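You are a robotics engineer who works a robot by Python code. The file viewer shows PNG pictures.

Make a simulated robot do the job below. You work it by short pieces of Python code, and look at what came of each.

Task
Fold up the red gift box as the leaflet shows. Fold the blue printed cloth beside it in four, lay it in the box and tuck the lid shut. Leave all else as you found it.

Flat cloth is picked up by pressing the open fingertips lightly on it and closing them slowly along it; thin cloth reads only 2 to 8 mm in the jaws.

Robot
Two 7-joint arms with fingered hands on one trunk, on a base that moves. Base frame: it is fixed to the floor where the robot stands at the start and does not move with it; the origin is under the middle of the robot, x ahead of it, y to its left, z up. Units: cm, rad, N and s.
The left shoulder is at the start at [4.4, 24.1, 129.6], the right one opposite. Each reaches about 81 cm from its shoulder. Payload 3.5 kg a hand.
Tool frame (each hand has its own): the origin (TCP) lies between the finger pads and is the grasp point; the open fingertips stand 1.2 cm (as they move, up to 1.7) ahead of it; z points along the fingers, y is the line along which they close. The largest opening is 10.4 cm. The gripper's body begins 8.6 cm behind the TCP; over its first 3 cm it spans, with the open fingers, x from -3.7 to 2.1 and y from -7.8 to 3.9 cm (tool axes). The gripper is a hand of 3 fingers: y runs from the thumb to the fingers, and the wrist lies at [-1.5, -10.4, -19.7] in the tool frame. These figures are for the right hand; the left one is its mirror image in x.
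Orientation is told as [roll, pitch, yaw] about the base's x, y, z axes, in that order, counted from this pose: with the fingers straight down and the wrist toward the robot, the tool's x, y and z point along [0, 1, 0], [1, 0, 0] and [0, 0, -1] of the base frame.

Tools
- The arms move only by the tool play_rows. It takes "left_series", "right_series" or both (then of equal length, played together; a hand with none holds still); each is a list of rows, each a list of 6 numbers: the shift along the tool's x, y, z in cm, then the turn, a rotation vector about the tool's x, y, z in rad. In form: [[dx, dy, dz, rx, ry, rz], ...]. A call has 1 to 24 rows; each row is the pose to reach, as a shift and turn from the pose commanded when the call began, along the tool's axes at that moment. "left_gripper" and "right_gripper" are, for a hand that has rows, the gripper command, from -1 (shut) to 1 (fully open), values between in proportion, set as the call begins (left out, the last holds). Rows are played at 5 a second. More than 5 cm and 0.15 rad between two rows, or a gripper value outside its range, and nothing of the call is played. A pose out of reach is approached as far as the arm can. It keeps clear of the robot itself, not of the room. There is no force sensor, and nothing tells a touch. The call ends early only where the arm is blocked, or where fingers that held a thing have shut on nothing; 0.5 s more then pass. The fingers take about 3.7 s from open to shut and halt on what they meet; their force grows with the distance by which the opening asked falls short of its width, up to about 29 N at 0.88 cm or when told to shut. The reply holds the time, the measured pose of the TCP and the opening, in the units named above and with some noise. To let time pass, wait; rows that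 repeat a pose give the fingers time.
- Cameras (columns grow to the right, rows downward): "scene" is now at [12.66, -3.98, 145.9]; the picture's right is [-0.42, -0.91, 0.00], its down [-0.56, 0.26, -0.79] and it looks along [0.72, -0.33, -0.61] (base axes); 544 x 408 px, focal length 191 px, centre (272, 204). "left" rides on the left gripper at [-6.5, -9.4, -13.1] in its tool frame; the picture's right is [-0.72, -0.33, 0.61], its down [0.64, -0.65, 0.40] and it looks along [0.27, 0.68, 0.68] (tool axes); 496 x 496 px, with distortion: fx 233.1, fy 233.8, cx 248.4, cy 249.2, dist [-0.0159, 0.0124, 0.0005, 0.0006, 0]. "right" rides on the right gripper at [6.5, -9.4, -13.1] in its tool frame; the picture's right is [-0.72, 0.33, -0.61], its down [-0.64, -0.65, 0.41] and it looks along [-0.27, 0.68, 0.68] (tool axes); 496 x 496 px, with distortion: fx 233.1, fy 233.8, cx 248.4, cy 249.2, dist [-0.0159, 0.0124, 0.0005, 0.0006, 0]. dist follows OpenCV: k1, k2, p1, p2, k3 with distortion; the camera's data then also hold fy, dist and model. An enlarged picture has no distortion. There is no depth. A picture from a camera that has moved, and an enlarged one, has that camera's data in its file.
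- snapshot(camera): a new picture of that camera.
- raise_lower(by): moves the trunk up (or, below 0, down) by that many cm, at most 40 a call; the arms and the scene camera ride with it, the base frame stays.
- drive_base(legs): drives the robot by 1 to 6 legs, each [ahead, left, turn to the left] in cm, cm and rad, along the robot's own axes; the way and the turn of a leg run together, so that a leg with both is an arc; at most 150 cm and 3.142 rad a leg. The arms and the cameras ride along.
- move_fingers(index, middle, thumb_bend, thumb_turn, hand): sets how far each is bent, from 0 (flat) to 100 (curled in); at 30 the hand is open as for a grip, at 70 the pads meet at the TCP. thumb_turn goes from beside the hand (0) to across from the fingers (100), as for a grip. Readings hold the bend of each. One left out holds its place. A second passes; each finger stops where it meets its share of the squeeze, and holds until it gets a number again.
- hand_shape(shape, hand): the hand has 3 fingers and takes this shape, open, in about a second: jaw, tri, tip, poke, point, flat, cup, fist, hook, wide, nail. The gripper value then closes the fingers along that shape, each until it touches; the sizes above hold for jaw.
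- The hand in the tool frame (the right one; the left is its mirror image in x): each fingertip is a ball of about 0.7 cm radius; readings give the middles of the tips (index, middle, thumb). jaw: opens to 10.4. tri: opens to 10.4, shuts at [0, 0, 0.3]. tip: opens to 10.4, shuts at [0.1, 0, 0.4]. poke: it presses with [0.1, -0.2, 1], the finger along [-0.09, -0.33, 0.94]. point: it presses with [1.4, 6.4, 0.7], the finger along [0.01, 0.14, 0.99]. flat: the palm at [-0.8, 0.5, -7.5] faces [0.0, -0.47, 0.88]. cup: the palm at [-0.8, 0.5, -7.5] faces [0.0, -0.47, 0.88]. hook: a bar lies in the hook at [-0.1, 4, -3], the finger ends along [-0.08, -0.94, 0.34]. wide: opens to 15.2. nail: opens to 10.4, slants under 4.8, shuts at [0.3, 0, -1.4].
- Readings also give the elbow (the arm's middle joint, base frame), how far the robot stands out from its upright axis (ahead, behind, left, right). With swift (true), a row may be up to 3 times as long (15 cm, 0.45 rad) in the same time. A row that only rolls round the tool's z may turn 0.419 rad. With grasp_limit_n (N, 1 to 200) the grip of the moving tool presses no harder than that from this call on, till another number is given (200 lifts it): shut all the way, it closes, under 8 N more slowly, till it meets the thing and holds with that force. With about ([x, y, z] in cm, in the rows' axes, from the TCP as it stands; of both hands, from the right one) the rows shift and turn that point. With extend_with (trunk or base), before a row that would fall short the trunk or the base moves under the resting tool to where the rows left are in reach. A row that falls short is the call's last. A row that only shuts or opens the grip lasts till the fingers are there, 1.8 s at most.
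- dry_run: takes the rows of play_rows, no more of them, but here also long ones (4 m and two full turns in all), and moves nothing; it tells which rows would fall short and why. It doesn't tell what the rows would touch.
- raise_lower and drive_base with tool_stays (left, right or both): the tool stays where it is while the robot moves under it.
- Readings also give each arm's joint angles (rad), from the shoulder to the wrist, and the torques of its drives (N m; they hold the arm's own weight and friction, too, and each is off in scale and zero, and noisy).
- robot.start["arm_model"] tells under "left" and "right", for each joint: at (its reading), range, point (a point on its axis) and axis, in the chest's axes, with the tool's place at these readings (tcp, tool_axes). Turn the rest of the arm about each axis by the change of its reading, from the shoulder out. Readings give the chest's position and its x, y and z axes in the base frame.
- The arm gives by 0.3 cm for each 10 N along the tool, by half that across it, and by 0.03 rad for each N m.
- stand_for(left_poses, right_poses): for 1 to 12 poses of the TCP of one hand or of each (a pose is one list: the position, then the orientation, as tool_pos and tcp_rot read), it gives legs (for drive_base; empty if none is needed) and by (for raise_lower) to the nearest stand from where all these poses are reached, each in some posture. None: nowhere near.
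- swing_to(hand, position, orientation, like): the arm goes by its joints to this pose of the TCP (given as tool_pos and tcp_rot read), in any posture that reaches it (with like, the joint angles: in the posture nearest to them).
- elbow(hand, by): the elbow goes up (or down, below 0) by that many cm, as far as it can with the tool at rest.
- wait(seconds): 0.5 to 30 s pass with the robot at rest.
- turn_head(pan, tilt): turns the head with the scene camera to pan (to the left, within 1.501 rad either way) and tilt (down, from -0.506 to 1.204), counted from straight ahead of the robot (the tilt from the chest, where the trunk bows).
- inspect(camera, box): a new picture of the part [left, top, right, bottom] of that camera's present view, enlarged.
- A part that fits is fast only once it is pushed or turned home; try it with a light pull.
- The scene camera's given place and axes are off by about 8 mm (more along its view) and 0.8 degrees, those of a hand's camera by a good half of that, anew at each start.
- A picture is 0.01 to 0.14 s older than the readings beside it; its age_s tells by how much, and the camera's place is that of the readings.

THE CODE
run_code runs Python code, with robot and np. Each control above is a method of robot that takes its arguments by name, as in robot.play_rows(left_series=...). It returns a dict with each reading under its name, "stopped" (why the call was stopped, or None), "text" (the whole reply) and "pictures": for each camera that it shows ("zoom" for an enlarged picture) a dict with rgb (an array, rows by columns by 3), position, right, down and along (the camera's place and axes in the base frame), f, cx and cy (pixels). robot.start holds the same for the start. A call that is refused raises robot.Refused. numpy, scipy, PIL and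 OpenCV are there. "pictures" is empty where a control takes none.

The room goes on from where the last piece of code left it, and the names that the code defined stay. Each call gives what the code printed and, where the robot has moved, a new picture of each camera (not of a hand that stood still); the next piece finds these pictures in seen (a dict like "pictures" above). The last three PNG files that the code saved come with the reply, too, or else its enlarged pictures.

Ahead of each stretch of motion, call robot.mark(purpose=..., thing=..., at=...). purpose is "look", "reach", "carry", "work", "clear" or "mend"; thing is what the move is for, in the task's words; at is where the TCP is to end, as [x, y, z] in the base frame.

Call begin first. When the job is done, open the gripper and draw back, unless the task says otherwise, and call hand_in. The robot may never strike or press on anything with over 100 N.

Request:
begin()

```text
The code runs in /workdir/runs/start0.
t: 0.0
left_tool_pos: [40.25, 7.7, 98.55]
left_tcp_rot: [0.0, 0.0, 0.0]
left_gripper_width: 10.36
left_shape: jaw
left_bend: [30.0, 30.0, 30.0, 97.0]
left_fingertips: [[-0.58, 5.84, 0.27], [1.11, 5.88, 0.36], [0.01, -5.84, 0.22]]
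left_joint angles: [1.08, 0.536, -1.429, 2.199, 0.442, -1.703, 1.499]
left_joint torques: [10.75, 0.43, 4.57, 2.42, -0.54, 0.02, 0.04]
left_elbow: [27.9, 37.0, 115.4]
right_tool_pos: [32.75, -33.2, 98.06]
right_tcp_rot: [-0.002, 0.002, 0.002]
right_gripper_width: 10.36
right_shape: jaw
right_bend: [30.0, 30.0, 30.0, 97.0]
right_fingertips: [[0.57, 5.8, 0.31], [-1.05, 5.93, 0.45], [0.1, -5.9, 0.16]]
right_joint angles: [-0.379, 0.798, 0.246, 2.496, 0.583, -1.358, 0.499]
right_joint torques: [2.04, 6.25, 3.32, 3.08, -0.22, 0.49, 0.01]
right_elbow: [-1.9, -46.1, 109.8]
trunk travel left (down, up): [-39.1, 36.3]
robot x, y, heading: [0.2, -0.34, -0.004]
stands out: [48.0, 24.0, 43.0, 54.0]
chest position: [2.38, 0.0, 129.69]
chest axes: [[0.9978, 0.0, -0.0662], [0.0, 1.0, 0.0], [0.0662, 0.0, 0.9978]]
head pan, tilt: [-0.435, 0.661]
at 0 s; pictures: scene, right, left
```

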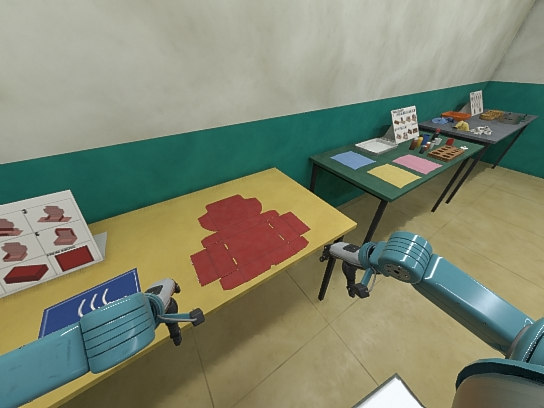

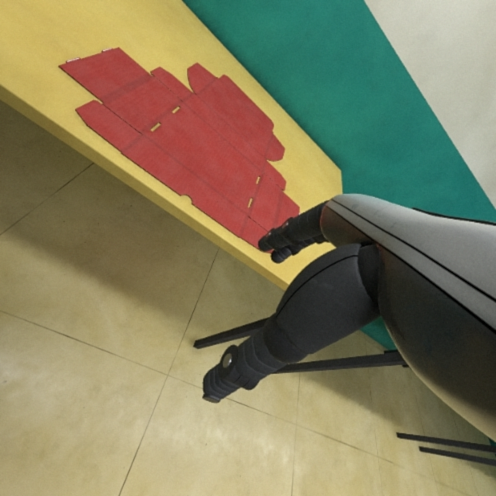

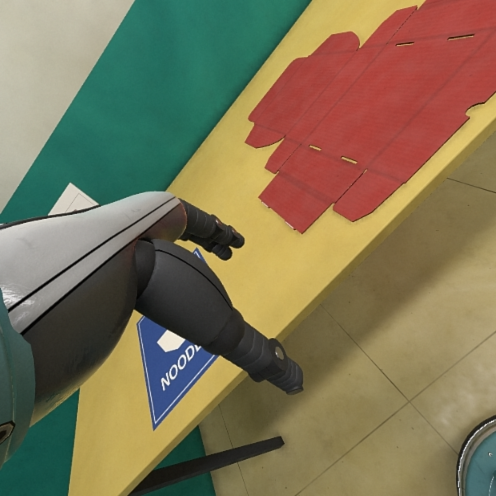

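```python
from PIL import Image
import json
print(robot.start.keys())
for k,v in robot.start['pictures'].items():
    print(k,{a:b for a,b in v.items() if a!='rgb'})
r=robot.inspect(camera='scene',box=[0,180,120,300])
print(r['text'])
Image.fromarray(r['pictures']['zoom']['rgb']).save('a.png')
r=robot.inspect(camera='scene',box=[180,180,320,300])
Image.fromarray(r['pictures']['zoom']['rgb']).save('b.png')
print({a:b for a,b in r['pictures']['zoom'].items() if a!='rgb'}, r['pictures']['zoom']['rgb'].shape)
print(robot.start['arm_model'])
```

```text
dict_keys(['stopped', 'text', 't', 'left_tool_pos', 'left_tcp_rot', 'left_gripper_width', 'left_shape', 'left_bend', 'left_fingertips', 'left_joint angles', 'left_joint torques', 'left_elbow', 'right_tool_pos', 'right_tcp_rot', 'right_gripper_width', 'right_shape', 'right_bend', 'right_fingertips', 'right_joint angles', 'right_joint torques', 'right_elbow', 'trunk travel left (down, up)', 'robot x, y, heading', 'stands out', 'chest position', 'chest axes', 'head pan, tilt', 'pictures', 'arm_model'])
scene {'position': array([ 12.66,  -3.98, 145.9 ]), 'right': array([-0.4211, -0.907 ,  0.    ]), 'down': array([-0.5573,  0.2587, -0.789 ]), 'along': array([ 0.7156, -0.3322, -0.6144]), 'f': 191.1, 'cx': 272.0, 'cy': 204.0, 'age_s': 0.032}
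right {'position': array([ 23.39, -26.76, 111.14]), 'right': array([ 0.3288, -0.7179,  0.6136]), 'down': array([-0.6514, -0.6428, -0.4031]), 'along': array([ 0.6838, -0.2671, -0.6791]), 'f': 233.1, 'cx': 248.4, 'cy': 249.2, 'fy': 233.8, 'dist': array([-0.0159,  0.0124,  0.0005,  0.0006,  0.    ]), 'model': 'radial', 'age_s': 0.037}
left {'position': array([ 30.96,   1.15, 111.57]), 'right': array([-0.325 , -0.7196, -0.6136]), 'down': array([-0.6538,  0.6399, -0.4041]), 'along': array([ 0.6834,  0.2698, -0.6784]), 'f': 233.1, 'cx': 248.4, 'cy': 249.2, 'fy': 233.8, 'dist': array([-0.0159,  0.0124,  0.0005,  0.0006,  0.    ]), 'model': 'radial', 'age_s': 0.02}
3.40 times; it has an f, cx and cy of its own
{'position': array([ 12.66,  -3.98, 145.9 ]), 'right': array([-0.4211, -0.907 ,  0.    ]), 'down': array([-0.5573,  0.2587, -0.789 ]), 'along': array([ 0.7156, -0.3322, -0.6144]), 'f': 649.6, 'cx': 346.8, 'cy': 81.6, 'age_s': 0.032} (408, 544, 3)
{'left': {'at': [1.08106, 0.53512, -1.42873, 2.19877, 0.44227, -1.70309, 1.49854], 'range': [[-1.15192, 2.96706], [-0.40143, 2.56563], [-2.56563, 2.56563], [0.03491, 2.51327], [-2.86234, 2.86234], [-2.00713, 2.00713], [-3.00197, 3.00197]], 'point': [[2.0, 17.35, 0.0], [2.0, 24.05, 0.0], [8.87, 28.67, -3.66], [26.37, 36.98, -12.53], [28.71, 27.93, -12.35], [28.11, 9.21, -9.57], [31.71, 9.21, -13.74]], 'axis': [[0.0, -1.0, 0.0], [0.4704, 0.0, 0.8824], [-0.7591, -0.5099, 0.4047], [-0.402, -0.1218, -0.9075], [0.0316, 0.9887, -0.1467], [-0.7549, -0.0726, -0.6518], [-0.6535, -0.0003, 0.7569]], 'slides': [False, False, False, False, False, False, False], 'tcp': [39.85, 7.7, -28.56], 'tool_axes': [[-0.0004, 1.0, 0.0], [0.9978, 0.0004, 0.0664], [0.0664, 0.0, -0.9978]]}, 'right': {'at': [-0.37821, 0.79849, 0.24679, 2.49547, 0.58311, -1.35839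, 0.49882], 'range': [[-1.15192, 2.96706], [-0.40143, 2.56563], [-2.56563, 2.56563], [0.03491, 2.51327], [-2.86234, 2.86234], [-2.00713, 2.00713], [-3.00197, 3.00197]], 'point': [[2.0, -17.35, 0.0], [2.0, -24.05, 0.0], [-0.33, -30.53, -5.87], [-3.0, -46.15, -20.12], [5.79, -43.59, -18.13], [20.69, -34.71, -10.55], [24.28, -34.71, -14.72]], 'axis': [[0.0, -1.0, 0.0], [-0.9293, 0.0, 0.3693], [-0.2577, -0.7163, -0.6485], [0.0296, -0.6767, 0.7357], [0.7873, 0.4693, 0.4], [0.3639, -0.8773, 0.3131], [0.6526, 0.0003, -0.7577]], 'slides': [False, False, False, False, False, False, False], 'tcp': [32.4, -33.2, -29.56], 'tool_axes': [[-0.0016, 1.0, -0.001], [0.9979, 0.0017, 0.0652], [0.0652, -0.0009, -0.9979]]}}
at 0 s; pictures: a.png, b.png
```

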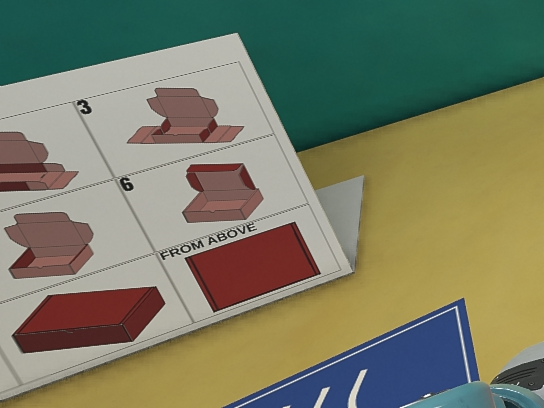

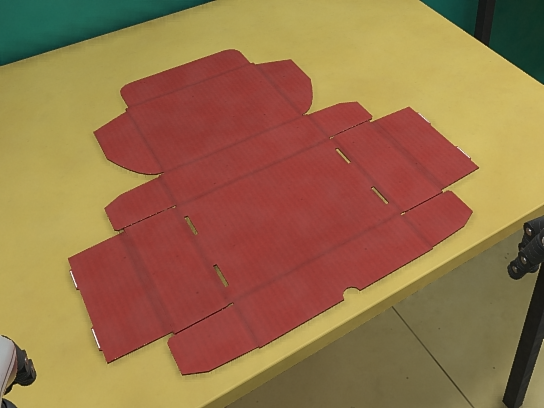

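```python
robot.mark(purpose='look',thing='leaflet',at=[40.25,7.7,98.55])
r=robot.turn_head(pan=0.3,tilt=0.7)
print(r['text'])
S=r['pictures']['scene']
print({a:b for a,b in S.items() if a!='rgb'})
```

```text
t: 1.5
left_tool_pos: [40.25, 7.7, 98.56]
left_tcp_rot: [0.0, 0.0, 0.0]
left_gripper_width: 10.36
left_shape: jaw
left_bend: [30.0, 30.0, 30.0, 97.0]
left_fingertips: [[-0.58, 5.84, 0.27], [1.11, 5.88, 0.36], [0.01, -5.84, 0.22]]
left_joint angles: [1.08, 0.536, -1.429, 2.199, 0.442, -1.703, 1.499]
left_joint torques: [10.49, 0.1, 4.84, 2.71, -0.53, 0.06, 0.04]
left_elbow: [27.9, 37.0, 115.4]
right_tool_pos: [32.75, -33.2, 98.06]
right_tcp_rot: [-0.002, 0.002, 0.002]
right_gripper_width: 10.36
right_shape: jaw
right_bend: [30.0, 30.0, 30.0, 97.0]
right_fingertips: [[0.57, 5.8, 0.31], [-1.05, 5.93, 0.45], [0.1, -5.9, 0.16]]
right_joint angles: [-0.379, 0.798, 0.246, 2.496, 0.583, -1.358, 0.499]
right_joint torques: [2.05, 6.35, 3.32, 3.18, -0.19, 0.48, 0.05]
right_elbow: [-1.9, -46.1, 109.8]
trunk travel left (down, up): [-39.1, 36.3]
robot x, y, heading: [0.2, -0.34, -0.004]
stands out: [48.0, 24.0, 43.0, 54.0]
chest position: [2.38, 0.0, 129.69]
chest axes: [[0.9978, 0.0, -0.0662], [0.0, 1.0, 0.0], [0.0662, 0.0, 0.9978]]
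head pan, tilt: [0.3, 0.698]
Traceback (most recent call last):
  File "code2", line 4, in <module>
    S=r['pictures']['scene']
      ~~~~~~~~~~~~~^^^^^^^^^
KeyError: 'scene'
at 1 s; pictures: scene
```

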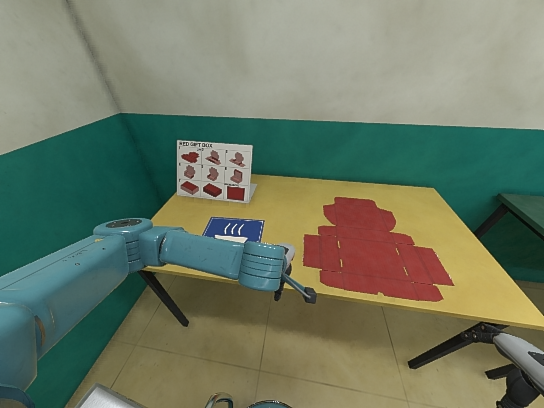

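```python
def zoom(cam,box,name,scale=2):
    r=robot.inspect(camera=cam,box=box)
    z=r['pictures']['zoom']
    im=Image.fromarray(z['rgb'])
    if scale!=1: im=im.resize((int(im.width*scale),int(im.height*scale)),Image.LANCZOS)
    im.save(name)
    return z
z=zoom('scene',[168,136,260,205],'a.png',2.5)
z=zoom('scene',[295,190,460,310],'b.png',2.5)
z=zoom('scene',[180,200,280,275],'c.png',2)
print({a:b for a,b in seen['scene'].items() if a!='rgb'})
```

```text
{'position': array([ 12.96,   2.75, 145.55]), 'right': array([ 0.2953, -0.9554,  0.    ]), 'down': array([-0.6145, -0.1899, -0.7657]), 'along': array([ 0.7316,  0.2261, -0.6432]), 'f': 191.1, 'cx': 272.0, 'cy': 204.0, 'age_s': 0.018}
at 1 s; pictures: a.png, b.png, c.png
```

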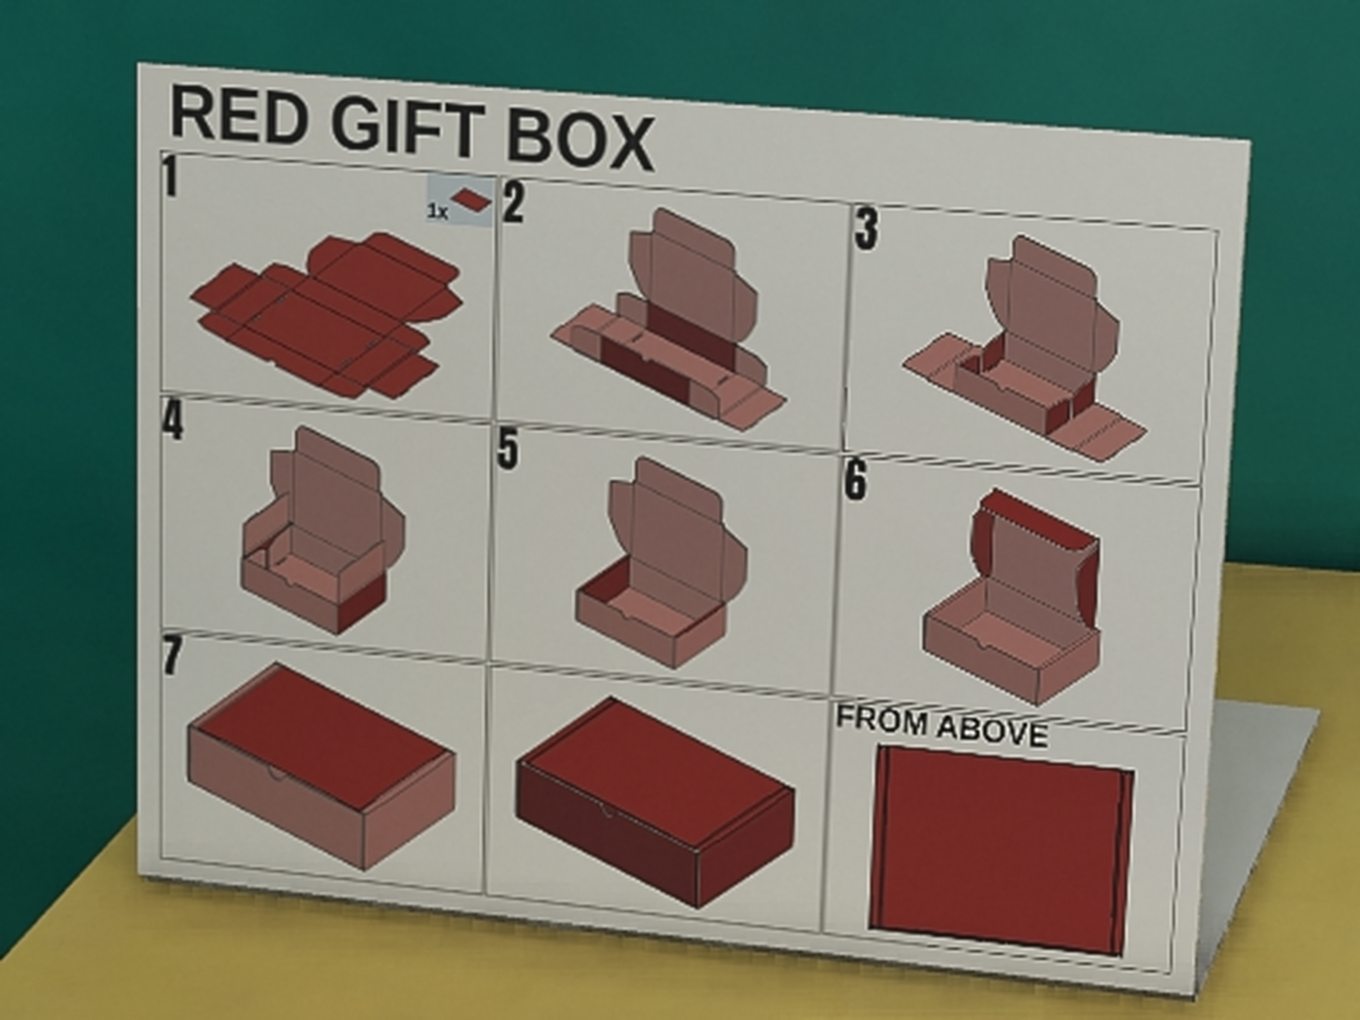

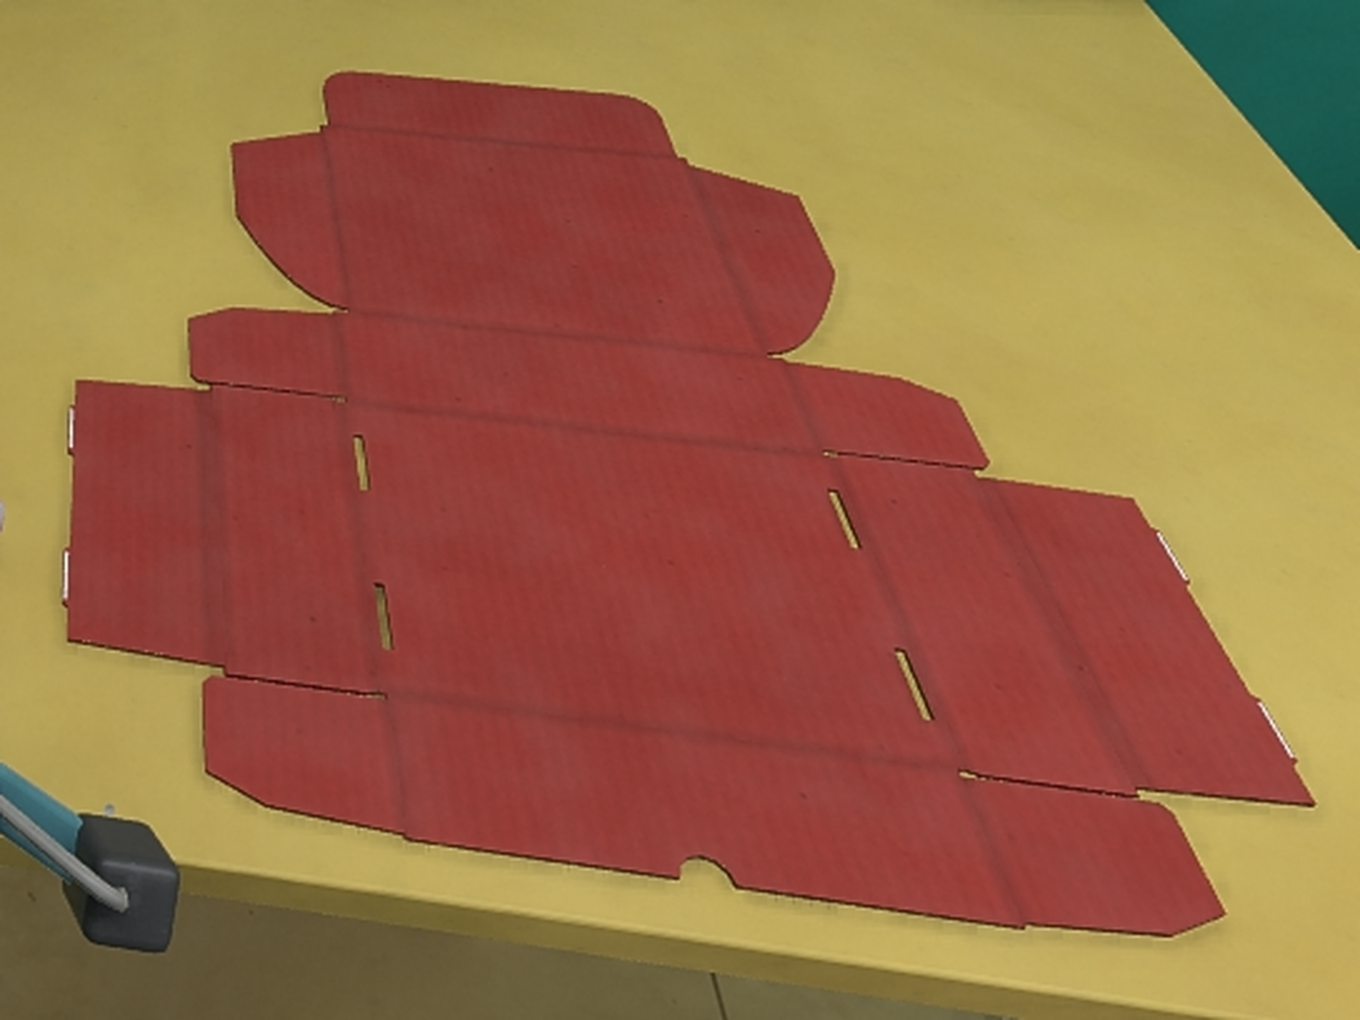

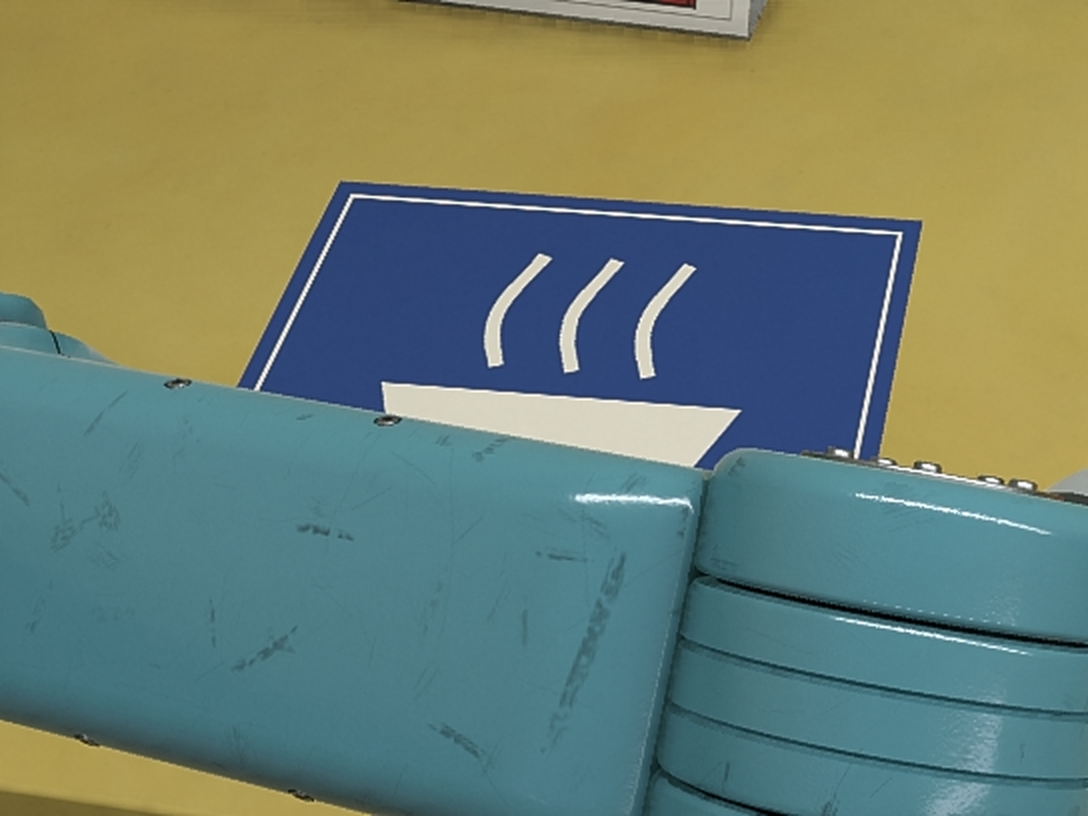

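```python
import cv2
def info(p): return {a:b for a,b in p.items() if a!='rgb'}
Z={}
Z['s1']=zoom('scene',[295,190,460,310],'s1.png',2.5)
Z['l1']=zoom('left',[236,0,496,260],'l1.png',2.5)
Z['r1']=zoom('right',[50,20,310,280],'r1.png',2.5)
for k in Z: print(k,info(Z[k]),Z[k]['rgb'].shape)
```

```text
s1 {'position': array([ 12.96,   2.75, 145.55]), 'right': array([ 0.2953, -0.9554,  0.    ]), 'down': array([-0.6145, -0.1899, -0.7657]), 'along': array([ 0.7316,  0.2261, -0.6432]), 'f': 629.9, 'cx': -75.8, 'cy': 52.3, 'age_s': 0.018} (408, 544, 3)
l1 {'position': array([ 30.96,   1.15, 111.57]), 'right': array([-0.325 , -0.7195, -0.6136]), 'down': array([-0.6537,  0.6399, -0.4041]), 'along': array([ 0.6834,  0.2698, -0.6783]), 'f': 444.3, 'cx': 24.0, 'cy': 475.2, 'age_s': 0.04} (496, 496, 3)
r1 {'position': array([ 23.39, -26.76, 111.14]), 'right': array([ 0.3288, -0.7179,  0.6135]), 'down': array([-0.6515, -0.6428, -0.4031]), 'along': array([ 0.6837, -0.2671, -0.6791]), 'f': 442.3, 'cx': 378.7, 'cy': 436.5, 'age_s': 0.023} (496, 496, 3)
at 1 s; pictures: s1.png, l1.png, r1.png
```

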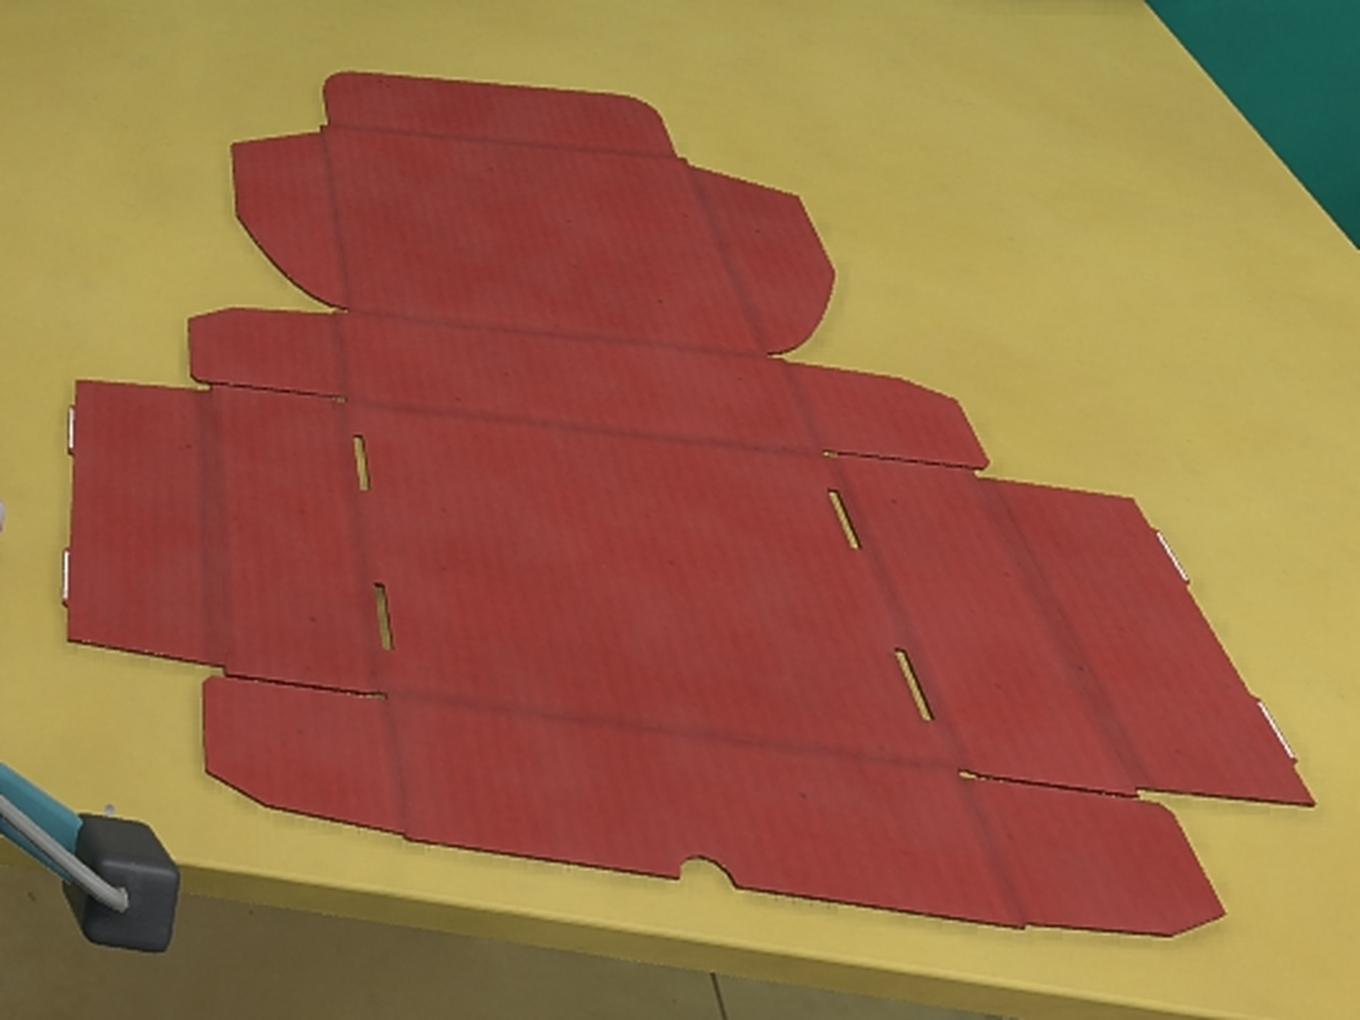

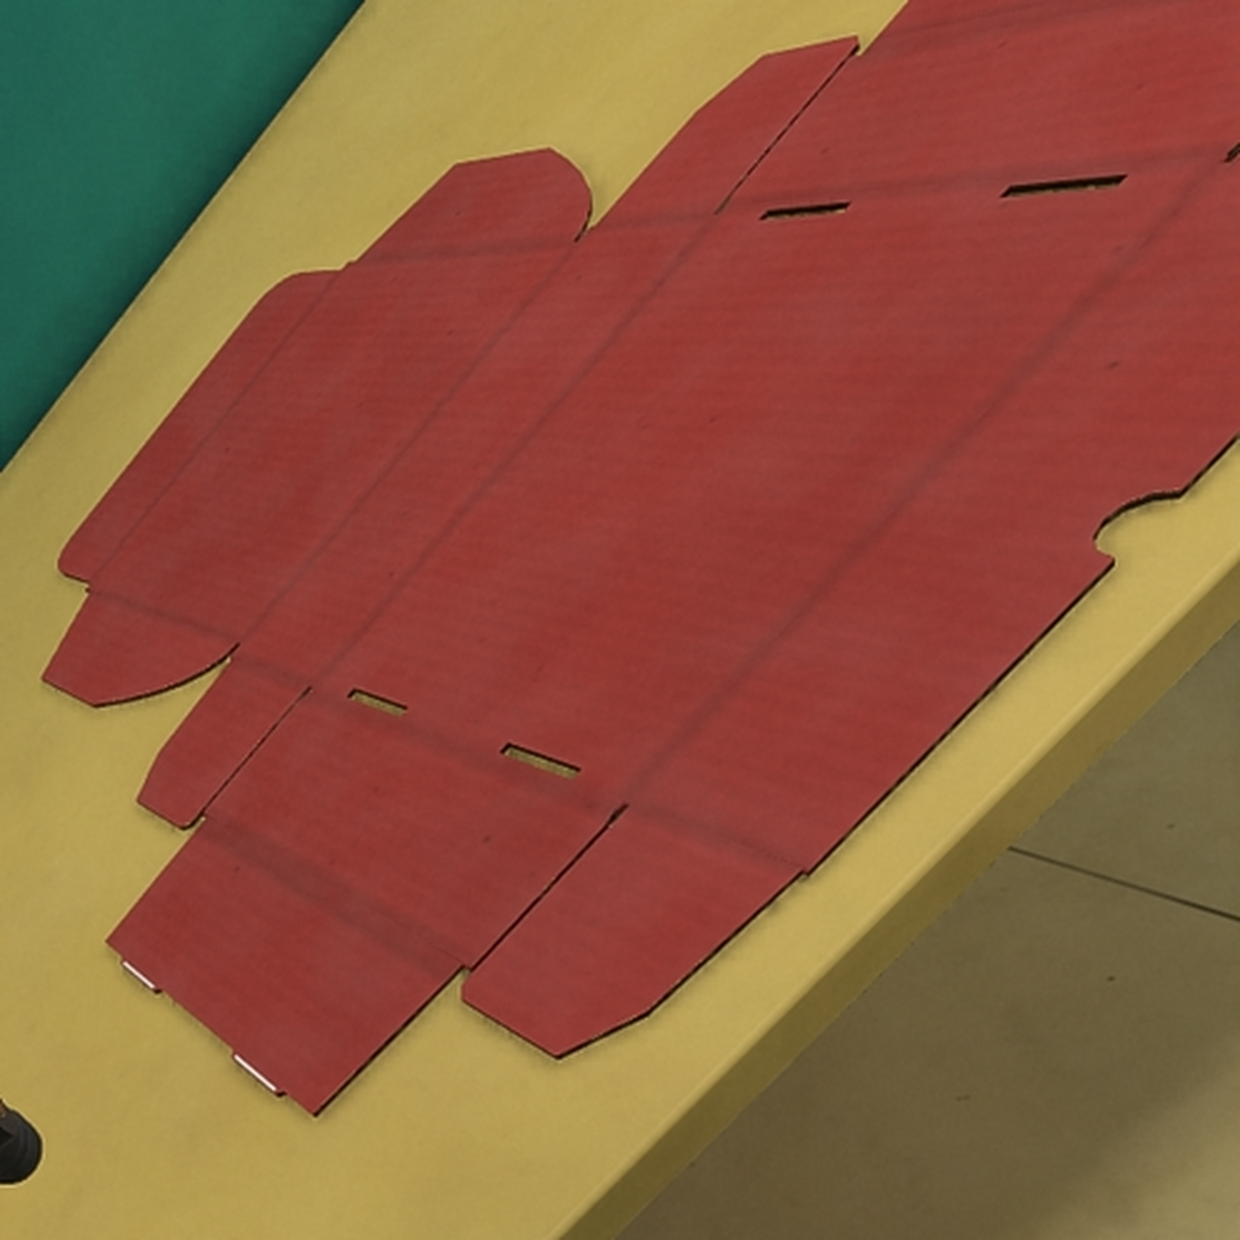

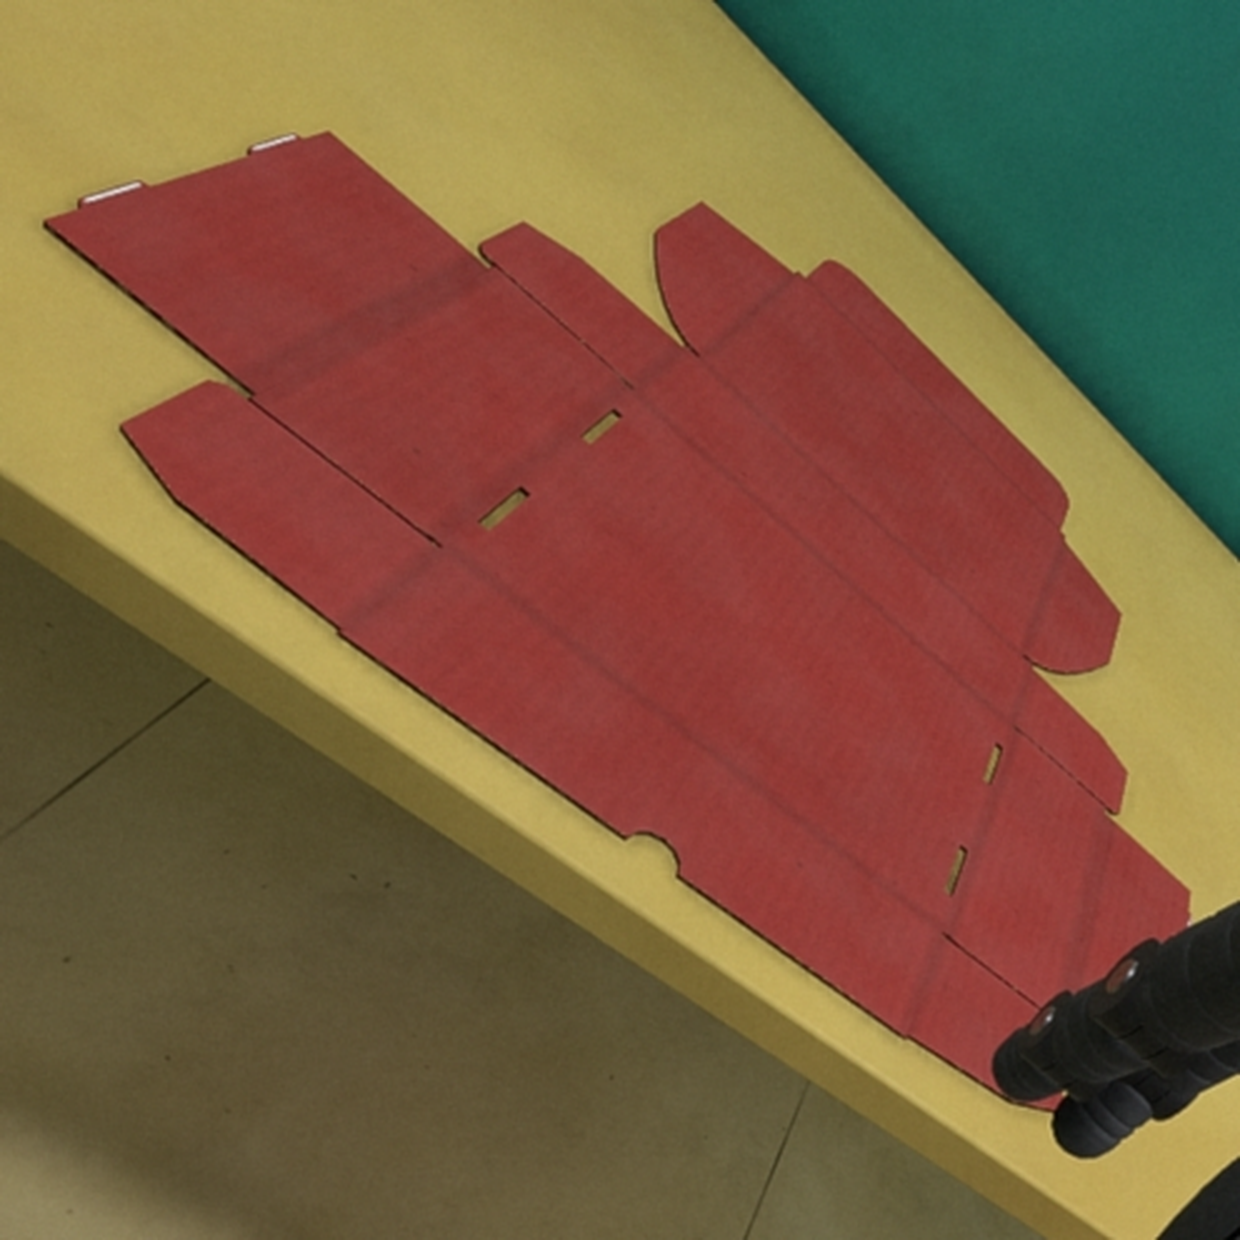

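```python
def ray(p,u,v,scale=1):
    u=(u+0.5)/scale-0.5 if False else u/scale
    v=v/scale
    f=p['f']; fy=p.get('fy',f)
    x=(u-p['cx'])/f; y=(v-p['cy'])/fy
    if 'dist' in p and p['dist'] is not None and np.any(p['dist']):
        K=np.eye(3)
        xy=cv2.undistortPoints(np.array([[[x,y]]],float),K,np.array(p['dist'],float))[0,0]
        x,y=xy
    d=np.array(p['along'])+x*np.array(p['right'])+y*np.array(p['down'])
    return np.array(p['position'],float),d/np.linalg.norm(d)
def tri(rays):
    A=np.zeros((3,3));b=np.zeros(3)
    for o,d in rays:
        M=np.eye(3)-np.outer(d,d);A+=M;b+=M@o
    X=np.linalg.solve(A,b)
    return X,[float(np.linalg.norm(np.cross(X-o,d))) for o,d in rays]
def onz(p,u,v,z,scale=1):
    o,d=ray(p,u,v,scale); return o+d*(z-o[2])/d[2]
def proj(p,X,scale=1):
    X=np.atleast_2d(X)-np.array(p['position'])
    x=X@np.array(p['right']);y=X@np.array(p['down']);z=X@np.array(p['along'])
    x=x/z;y=y/z
    if 'dist' in p and p['dist'] is not None:
        k1,k2,p1,p2,k3=p['dist'];r2=x*x+y*y
        s=1+k1*r2+k2*r2*r2+k3*r2**3
        x,y=x*s+2*p1*x*y+p2*(r2+2*x*x),y*s+p1*(r2+2*y*y)+2*p2*x*y
    return np.stack([x*p['f']+p['cx'],y*p.get('fy',p['f'])+p['cy']],1)*scale
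C={'A':((68,639),(317,1114),(45,222)),'B':((77,381),(107,941),(328,131)),'C':((206,770),(558,1056),(121,428)),'D':((680,877),(1113,564),(625,837)),'E':((232,144),(42,679),(702,202)),'F':((798,196),(457,163),(1120,613)),'G':((958,400),(765,56),(1127,773))}
np.set_printoptions(precision=2,suppress=True)
for k,c in C.items():
    rs=[ray(Z[n],*uv,2.5) for n,uv in zip(['s1','l1','r1'],c)]
    print(k,*tri(rs),tri(rs[1:]))
```

```text
A [56.8   3.39 79.62] [0.6551483577073132, 0.3640200127070311, 0.403699798209972] (array([57.53,  3.61, 79.32]), [0.06021919331246375, 0.06021919331245396])
B [72.62  5.76 79.76] [0.6207558767070438, 0.4932654297123957, 0.45415708851960007] (array([74.17,  6.29, 79.05]), [0.04236677455162326, 0.04236677455161411])
C [52.32 -3.56 79.45] [0.7026332322416424, 0.4269238621291038, 0.34096302521890737] (array([52.92, -3.45, 79.25]), [0.006480341270052324, 0.006480341270050419])
D [ 53.49 -22.97  79.47] [0.7800587340048913, 0.5218382155107253, 0.3397648918497214] (array([ 54.21, -23.02,  79.21]), [0.012370989345387834, 0.012370989345390639])
E [95.61 -0.24 79.63] [0.6101883579872535, 0.6872857344497093, 0.5144795486266646] (array([98.58,  0.34, 78.57]), [0.054732714859675506, 0.05473271485969441])
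F [100.78 -34.2   79.84] [0.7419218102838295, 0.8292226246736355, 0.35056058240934057] (array([103.75, -34.79,  78.9 ]), [0.040796012280336746, 0.040796012280343144])
G [ 85.64 -39.94  79.7 ] [0.8184972226230446, 0.8092735629962244, 0.3413002241741769] (array([ 87.92, -40.66,  78.86]), [0.02838735145615501, 0.02838735145614707])
at 1 s; pictures: none, as the robot has not moved
```

```python
def rect(p,z,x0,x1,y0,y1,res=20,grid=5,R=None):
    # image up = +x , left=+y
    H=int((x1-x0)*res);W=int((y1-y0)*res)
    xs=x1-(np.arange(H)+.5)/res; ys=y1-(np.arange(W)+.5)/res
    X,Y=np.meshgrid(xs,ys,indexing='ij')
    P=np.stack([X.ravel(),Y.ravel(),np.full(X.size,z)],1)
    if R is not None: P=R(P)
    uv=proj(p,P).astype(np.float32)-0.5
    im=cv2.remap(np.ascontiguousarray(p['rgb']),uv[:,0].reshape(H,W),uv[:,1].reshape(H,W),cv2.INTER_CUBIC)
    if grid:
        ov=im.copy()
        for x in np.arange(np.ceil(x0/grid)*grid,x1,grid):
            r=int((x1-x)*res);cv2.line(ov,(0,r),(W,r),(255,255,255),1);cv2.putText(im,'%g'%x,(2,r-2),0,0.5,(0,0,0),1);cv2.putText(ov,'%g'%x,(2,r-2),0,0.5,(0,0,0),1)
        for y in np.arange(np.ceil(y0/grid)*grid,y1,grid):
            c=int((y1-y)*res);cv2.line(ov,(c,0),(c,H),(255,255,255),1);cv2.putText(im,'%g'%y,(c+2,14),0,0.5,(0,0,0),1);cv2.putText(ov,'%g'%y,(c+2,14),0,0.5,(0,0,0),1)
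        im=cv2.addWeighted(im,.7,ov,.3,0)
    return im
Image.fromarray(rect(Z['s1'],79.4,45,112,-55,12)).save('a.png')
Image.fromarray(rect(Z['l1'],79.3,45,112,-55,12)).save('b.png')
Image.fromarray(rect(seen['scene'],79.4,35,125,-75,75,res=9,grid=10)).save('c.png')
```

```text
at 1 s; pictures: a.png, b.png, c.png
```

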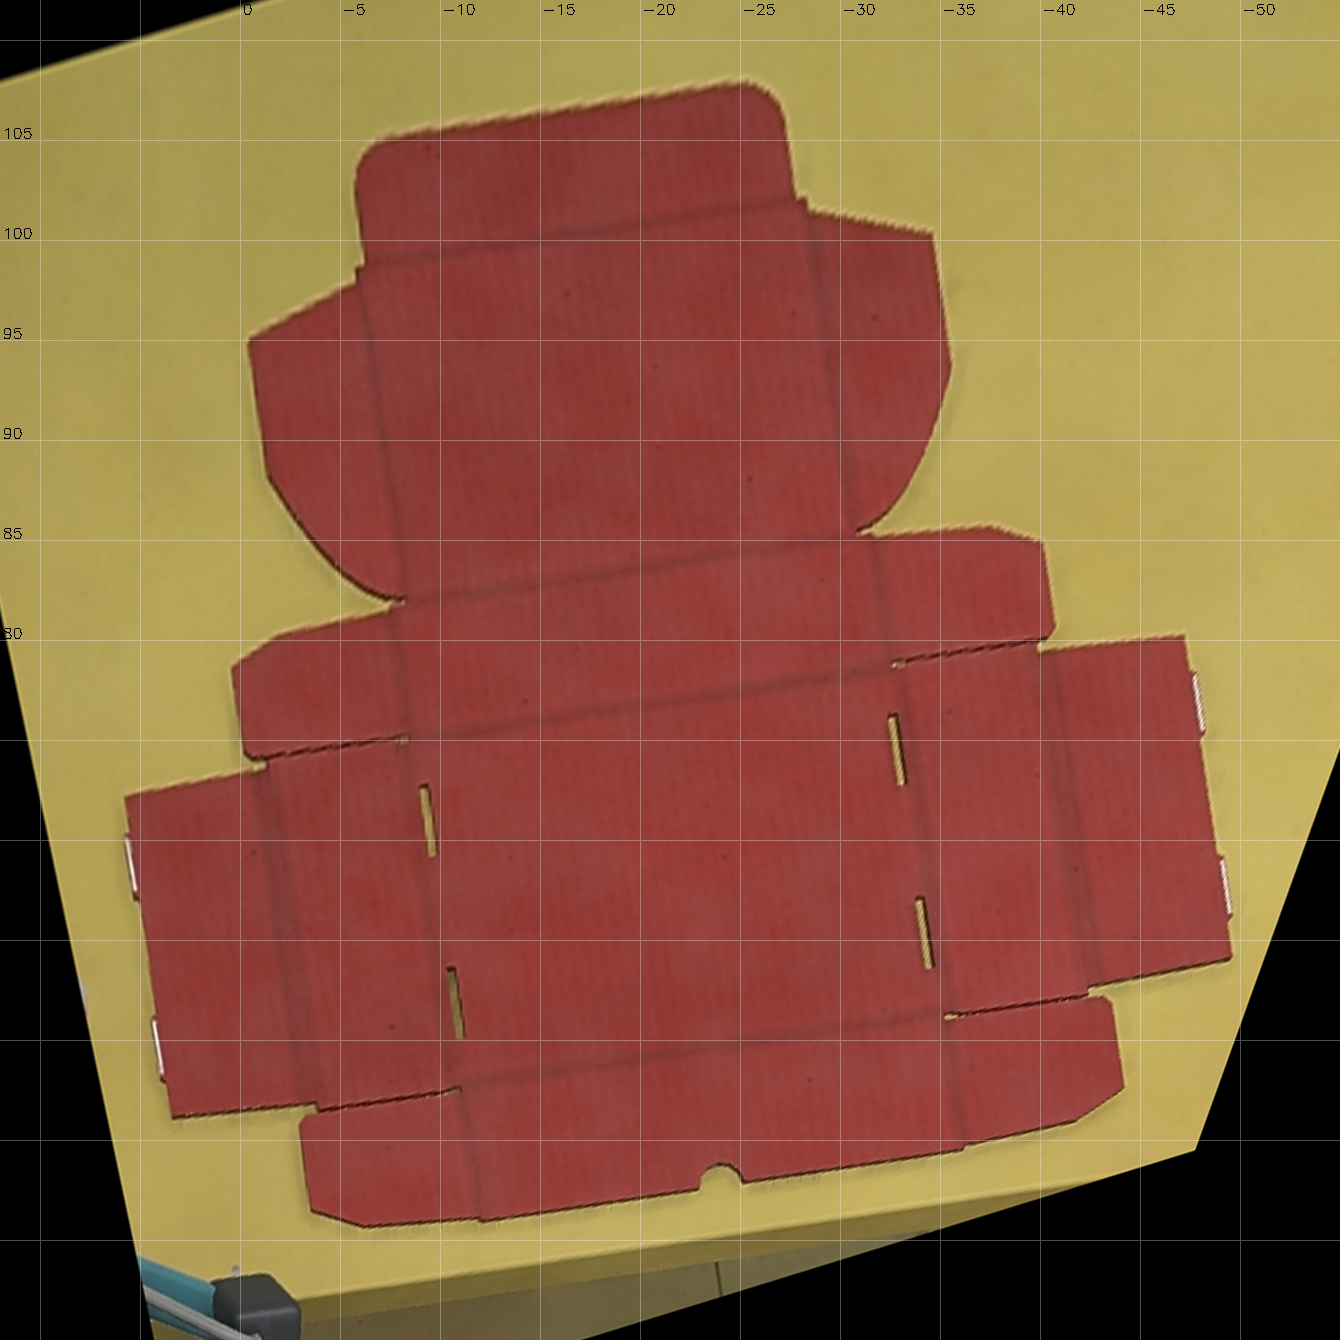

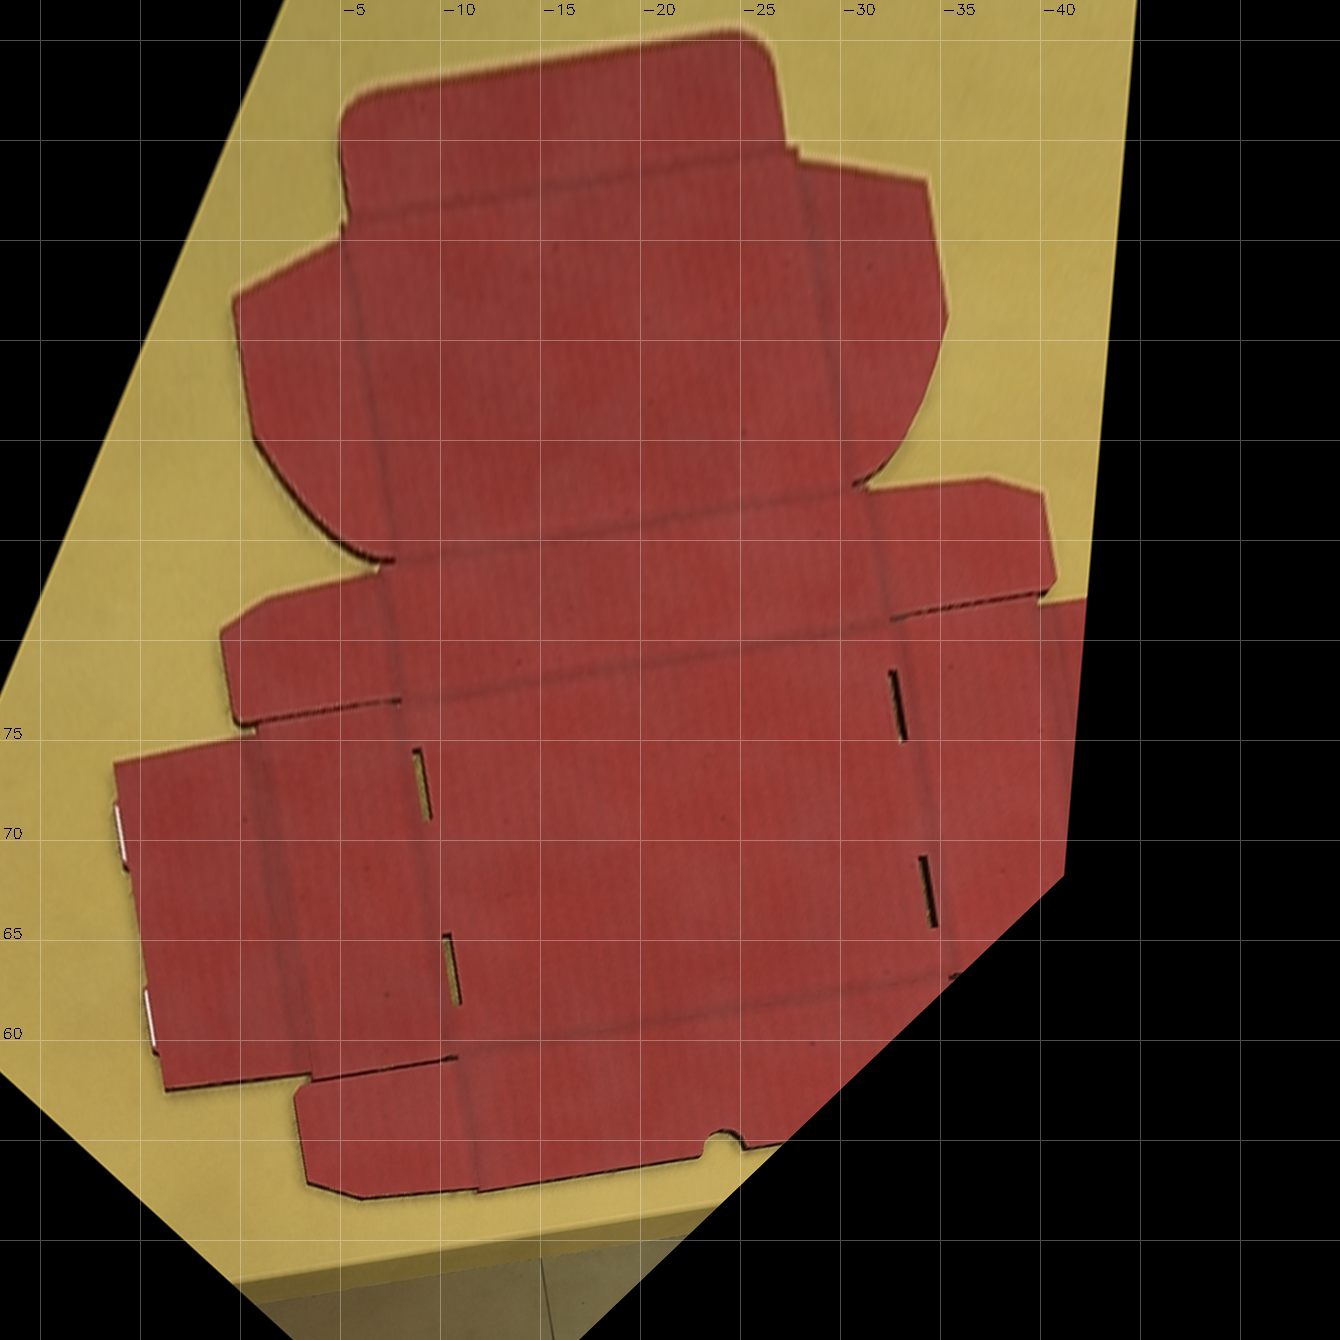

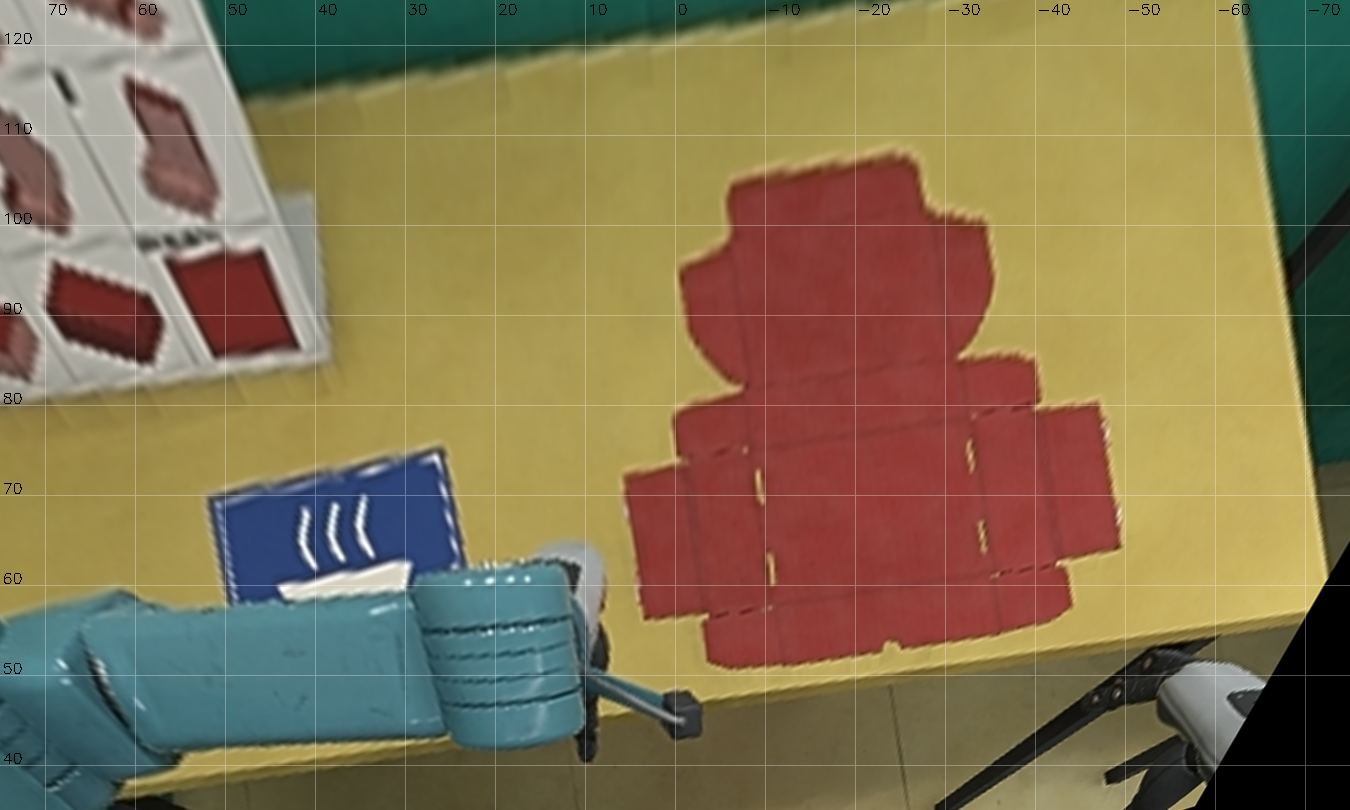

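```python
zoom('left',[250,175,375,250],'a.png',2)
zoom('right',[180,330,270,420],'b.png',2)
zoom('left',[180,190,270,280],'c.png',2)
```

```text
at 1 s; pictures: a.png, b.png, c.png
```

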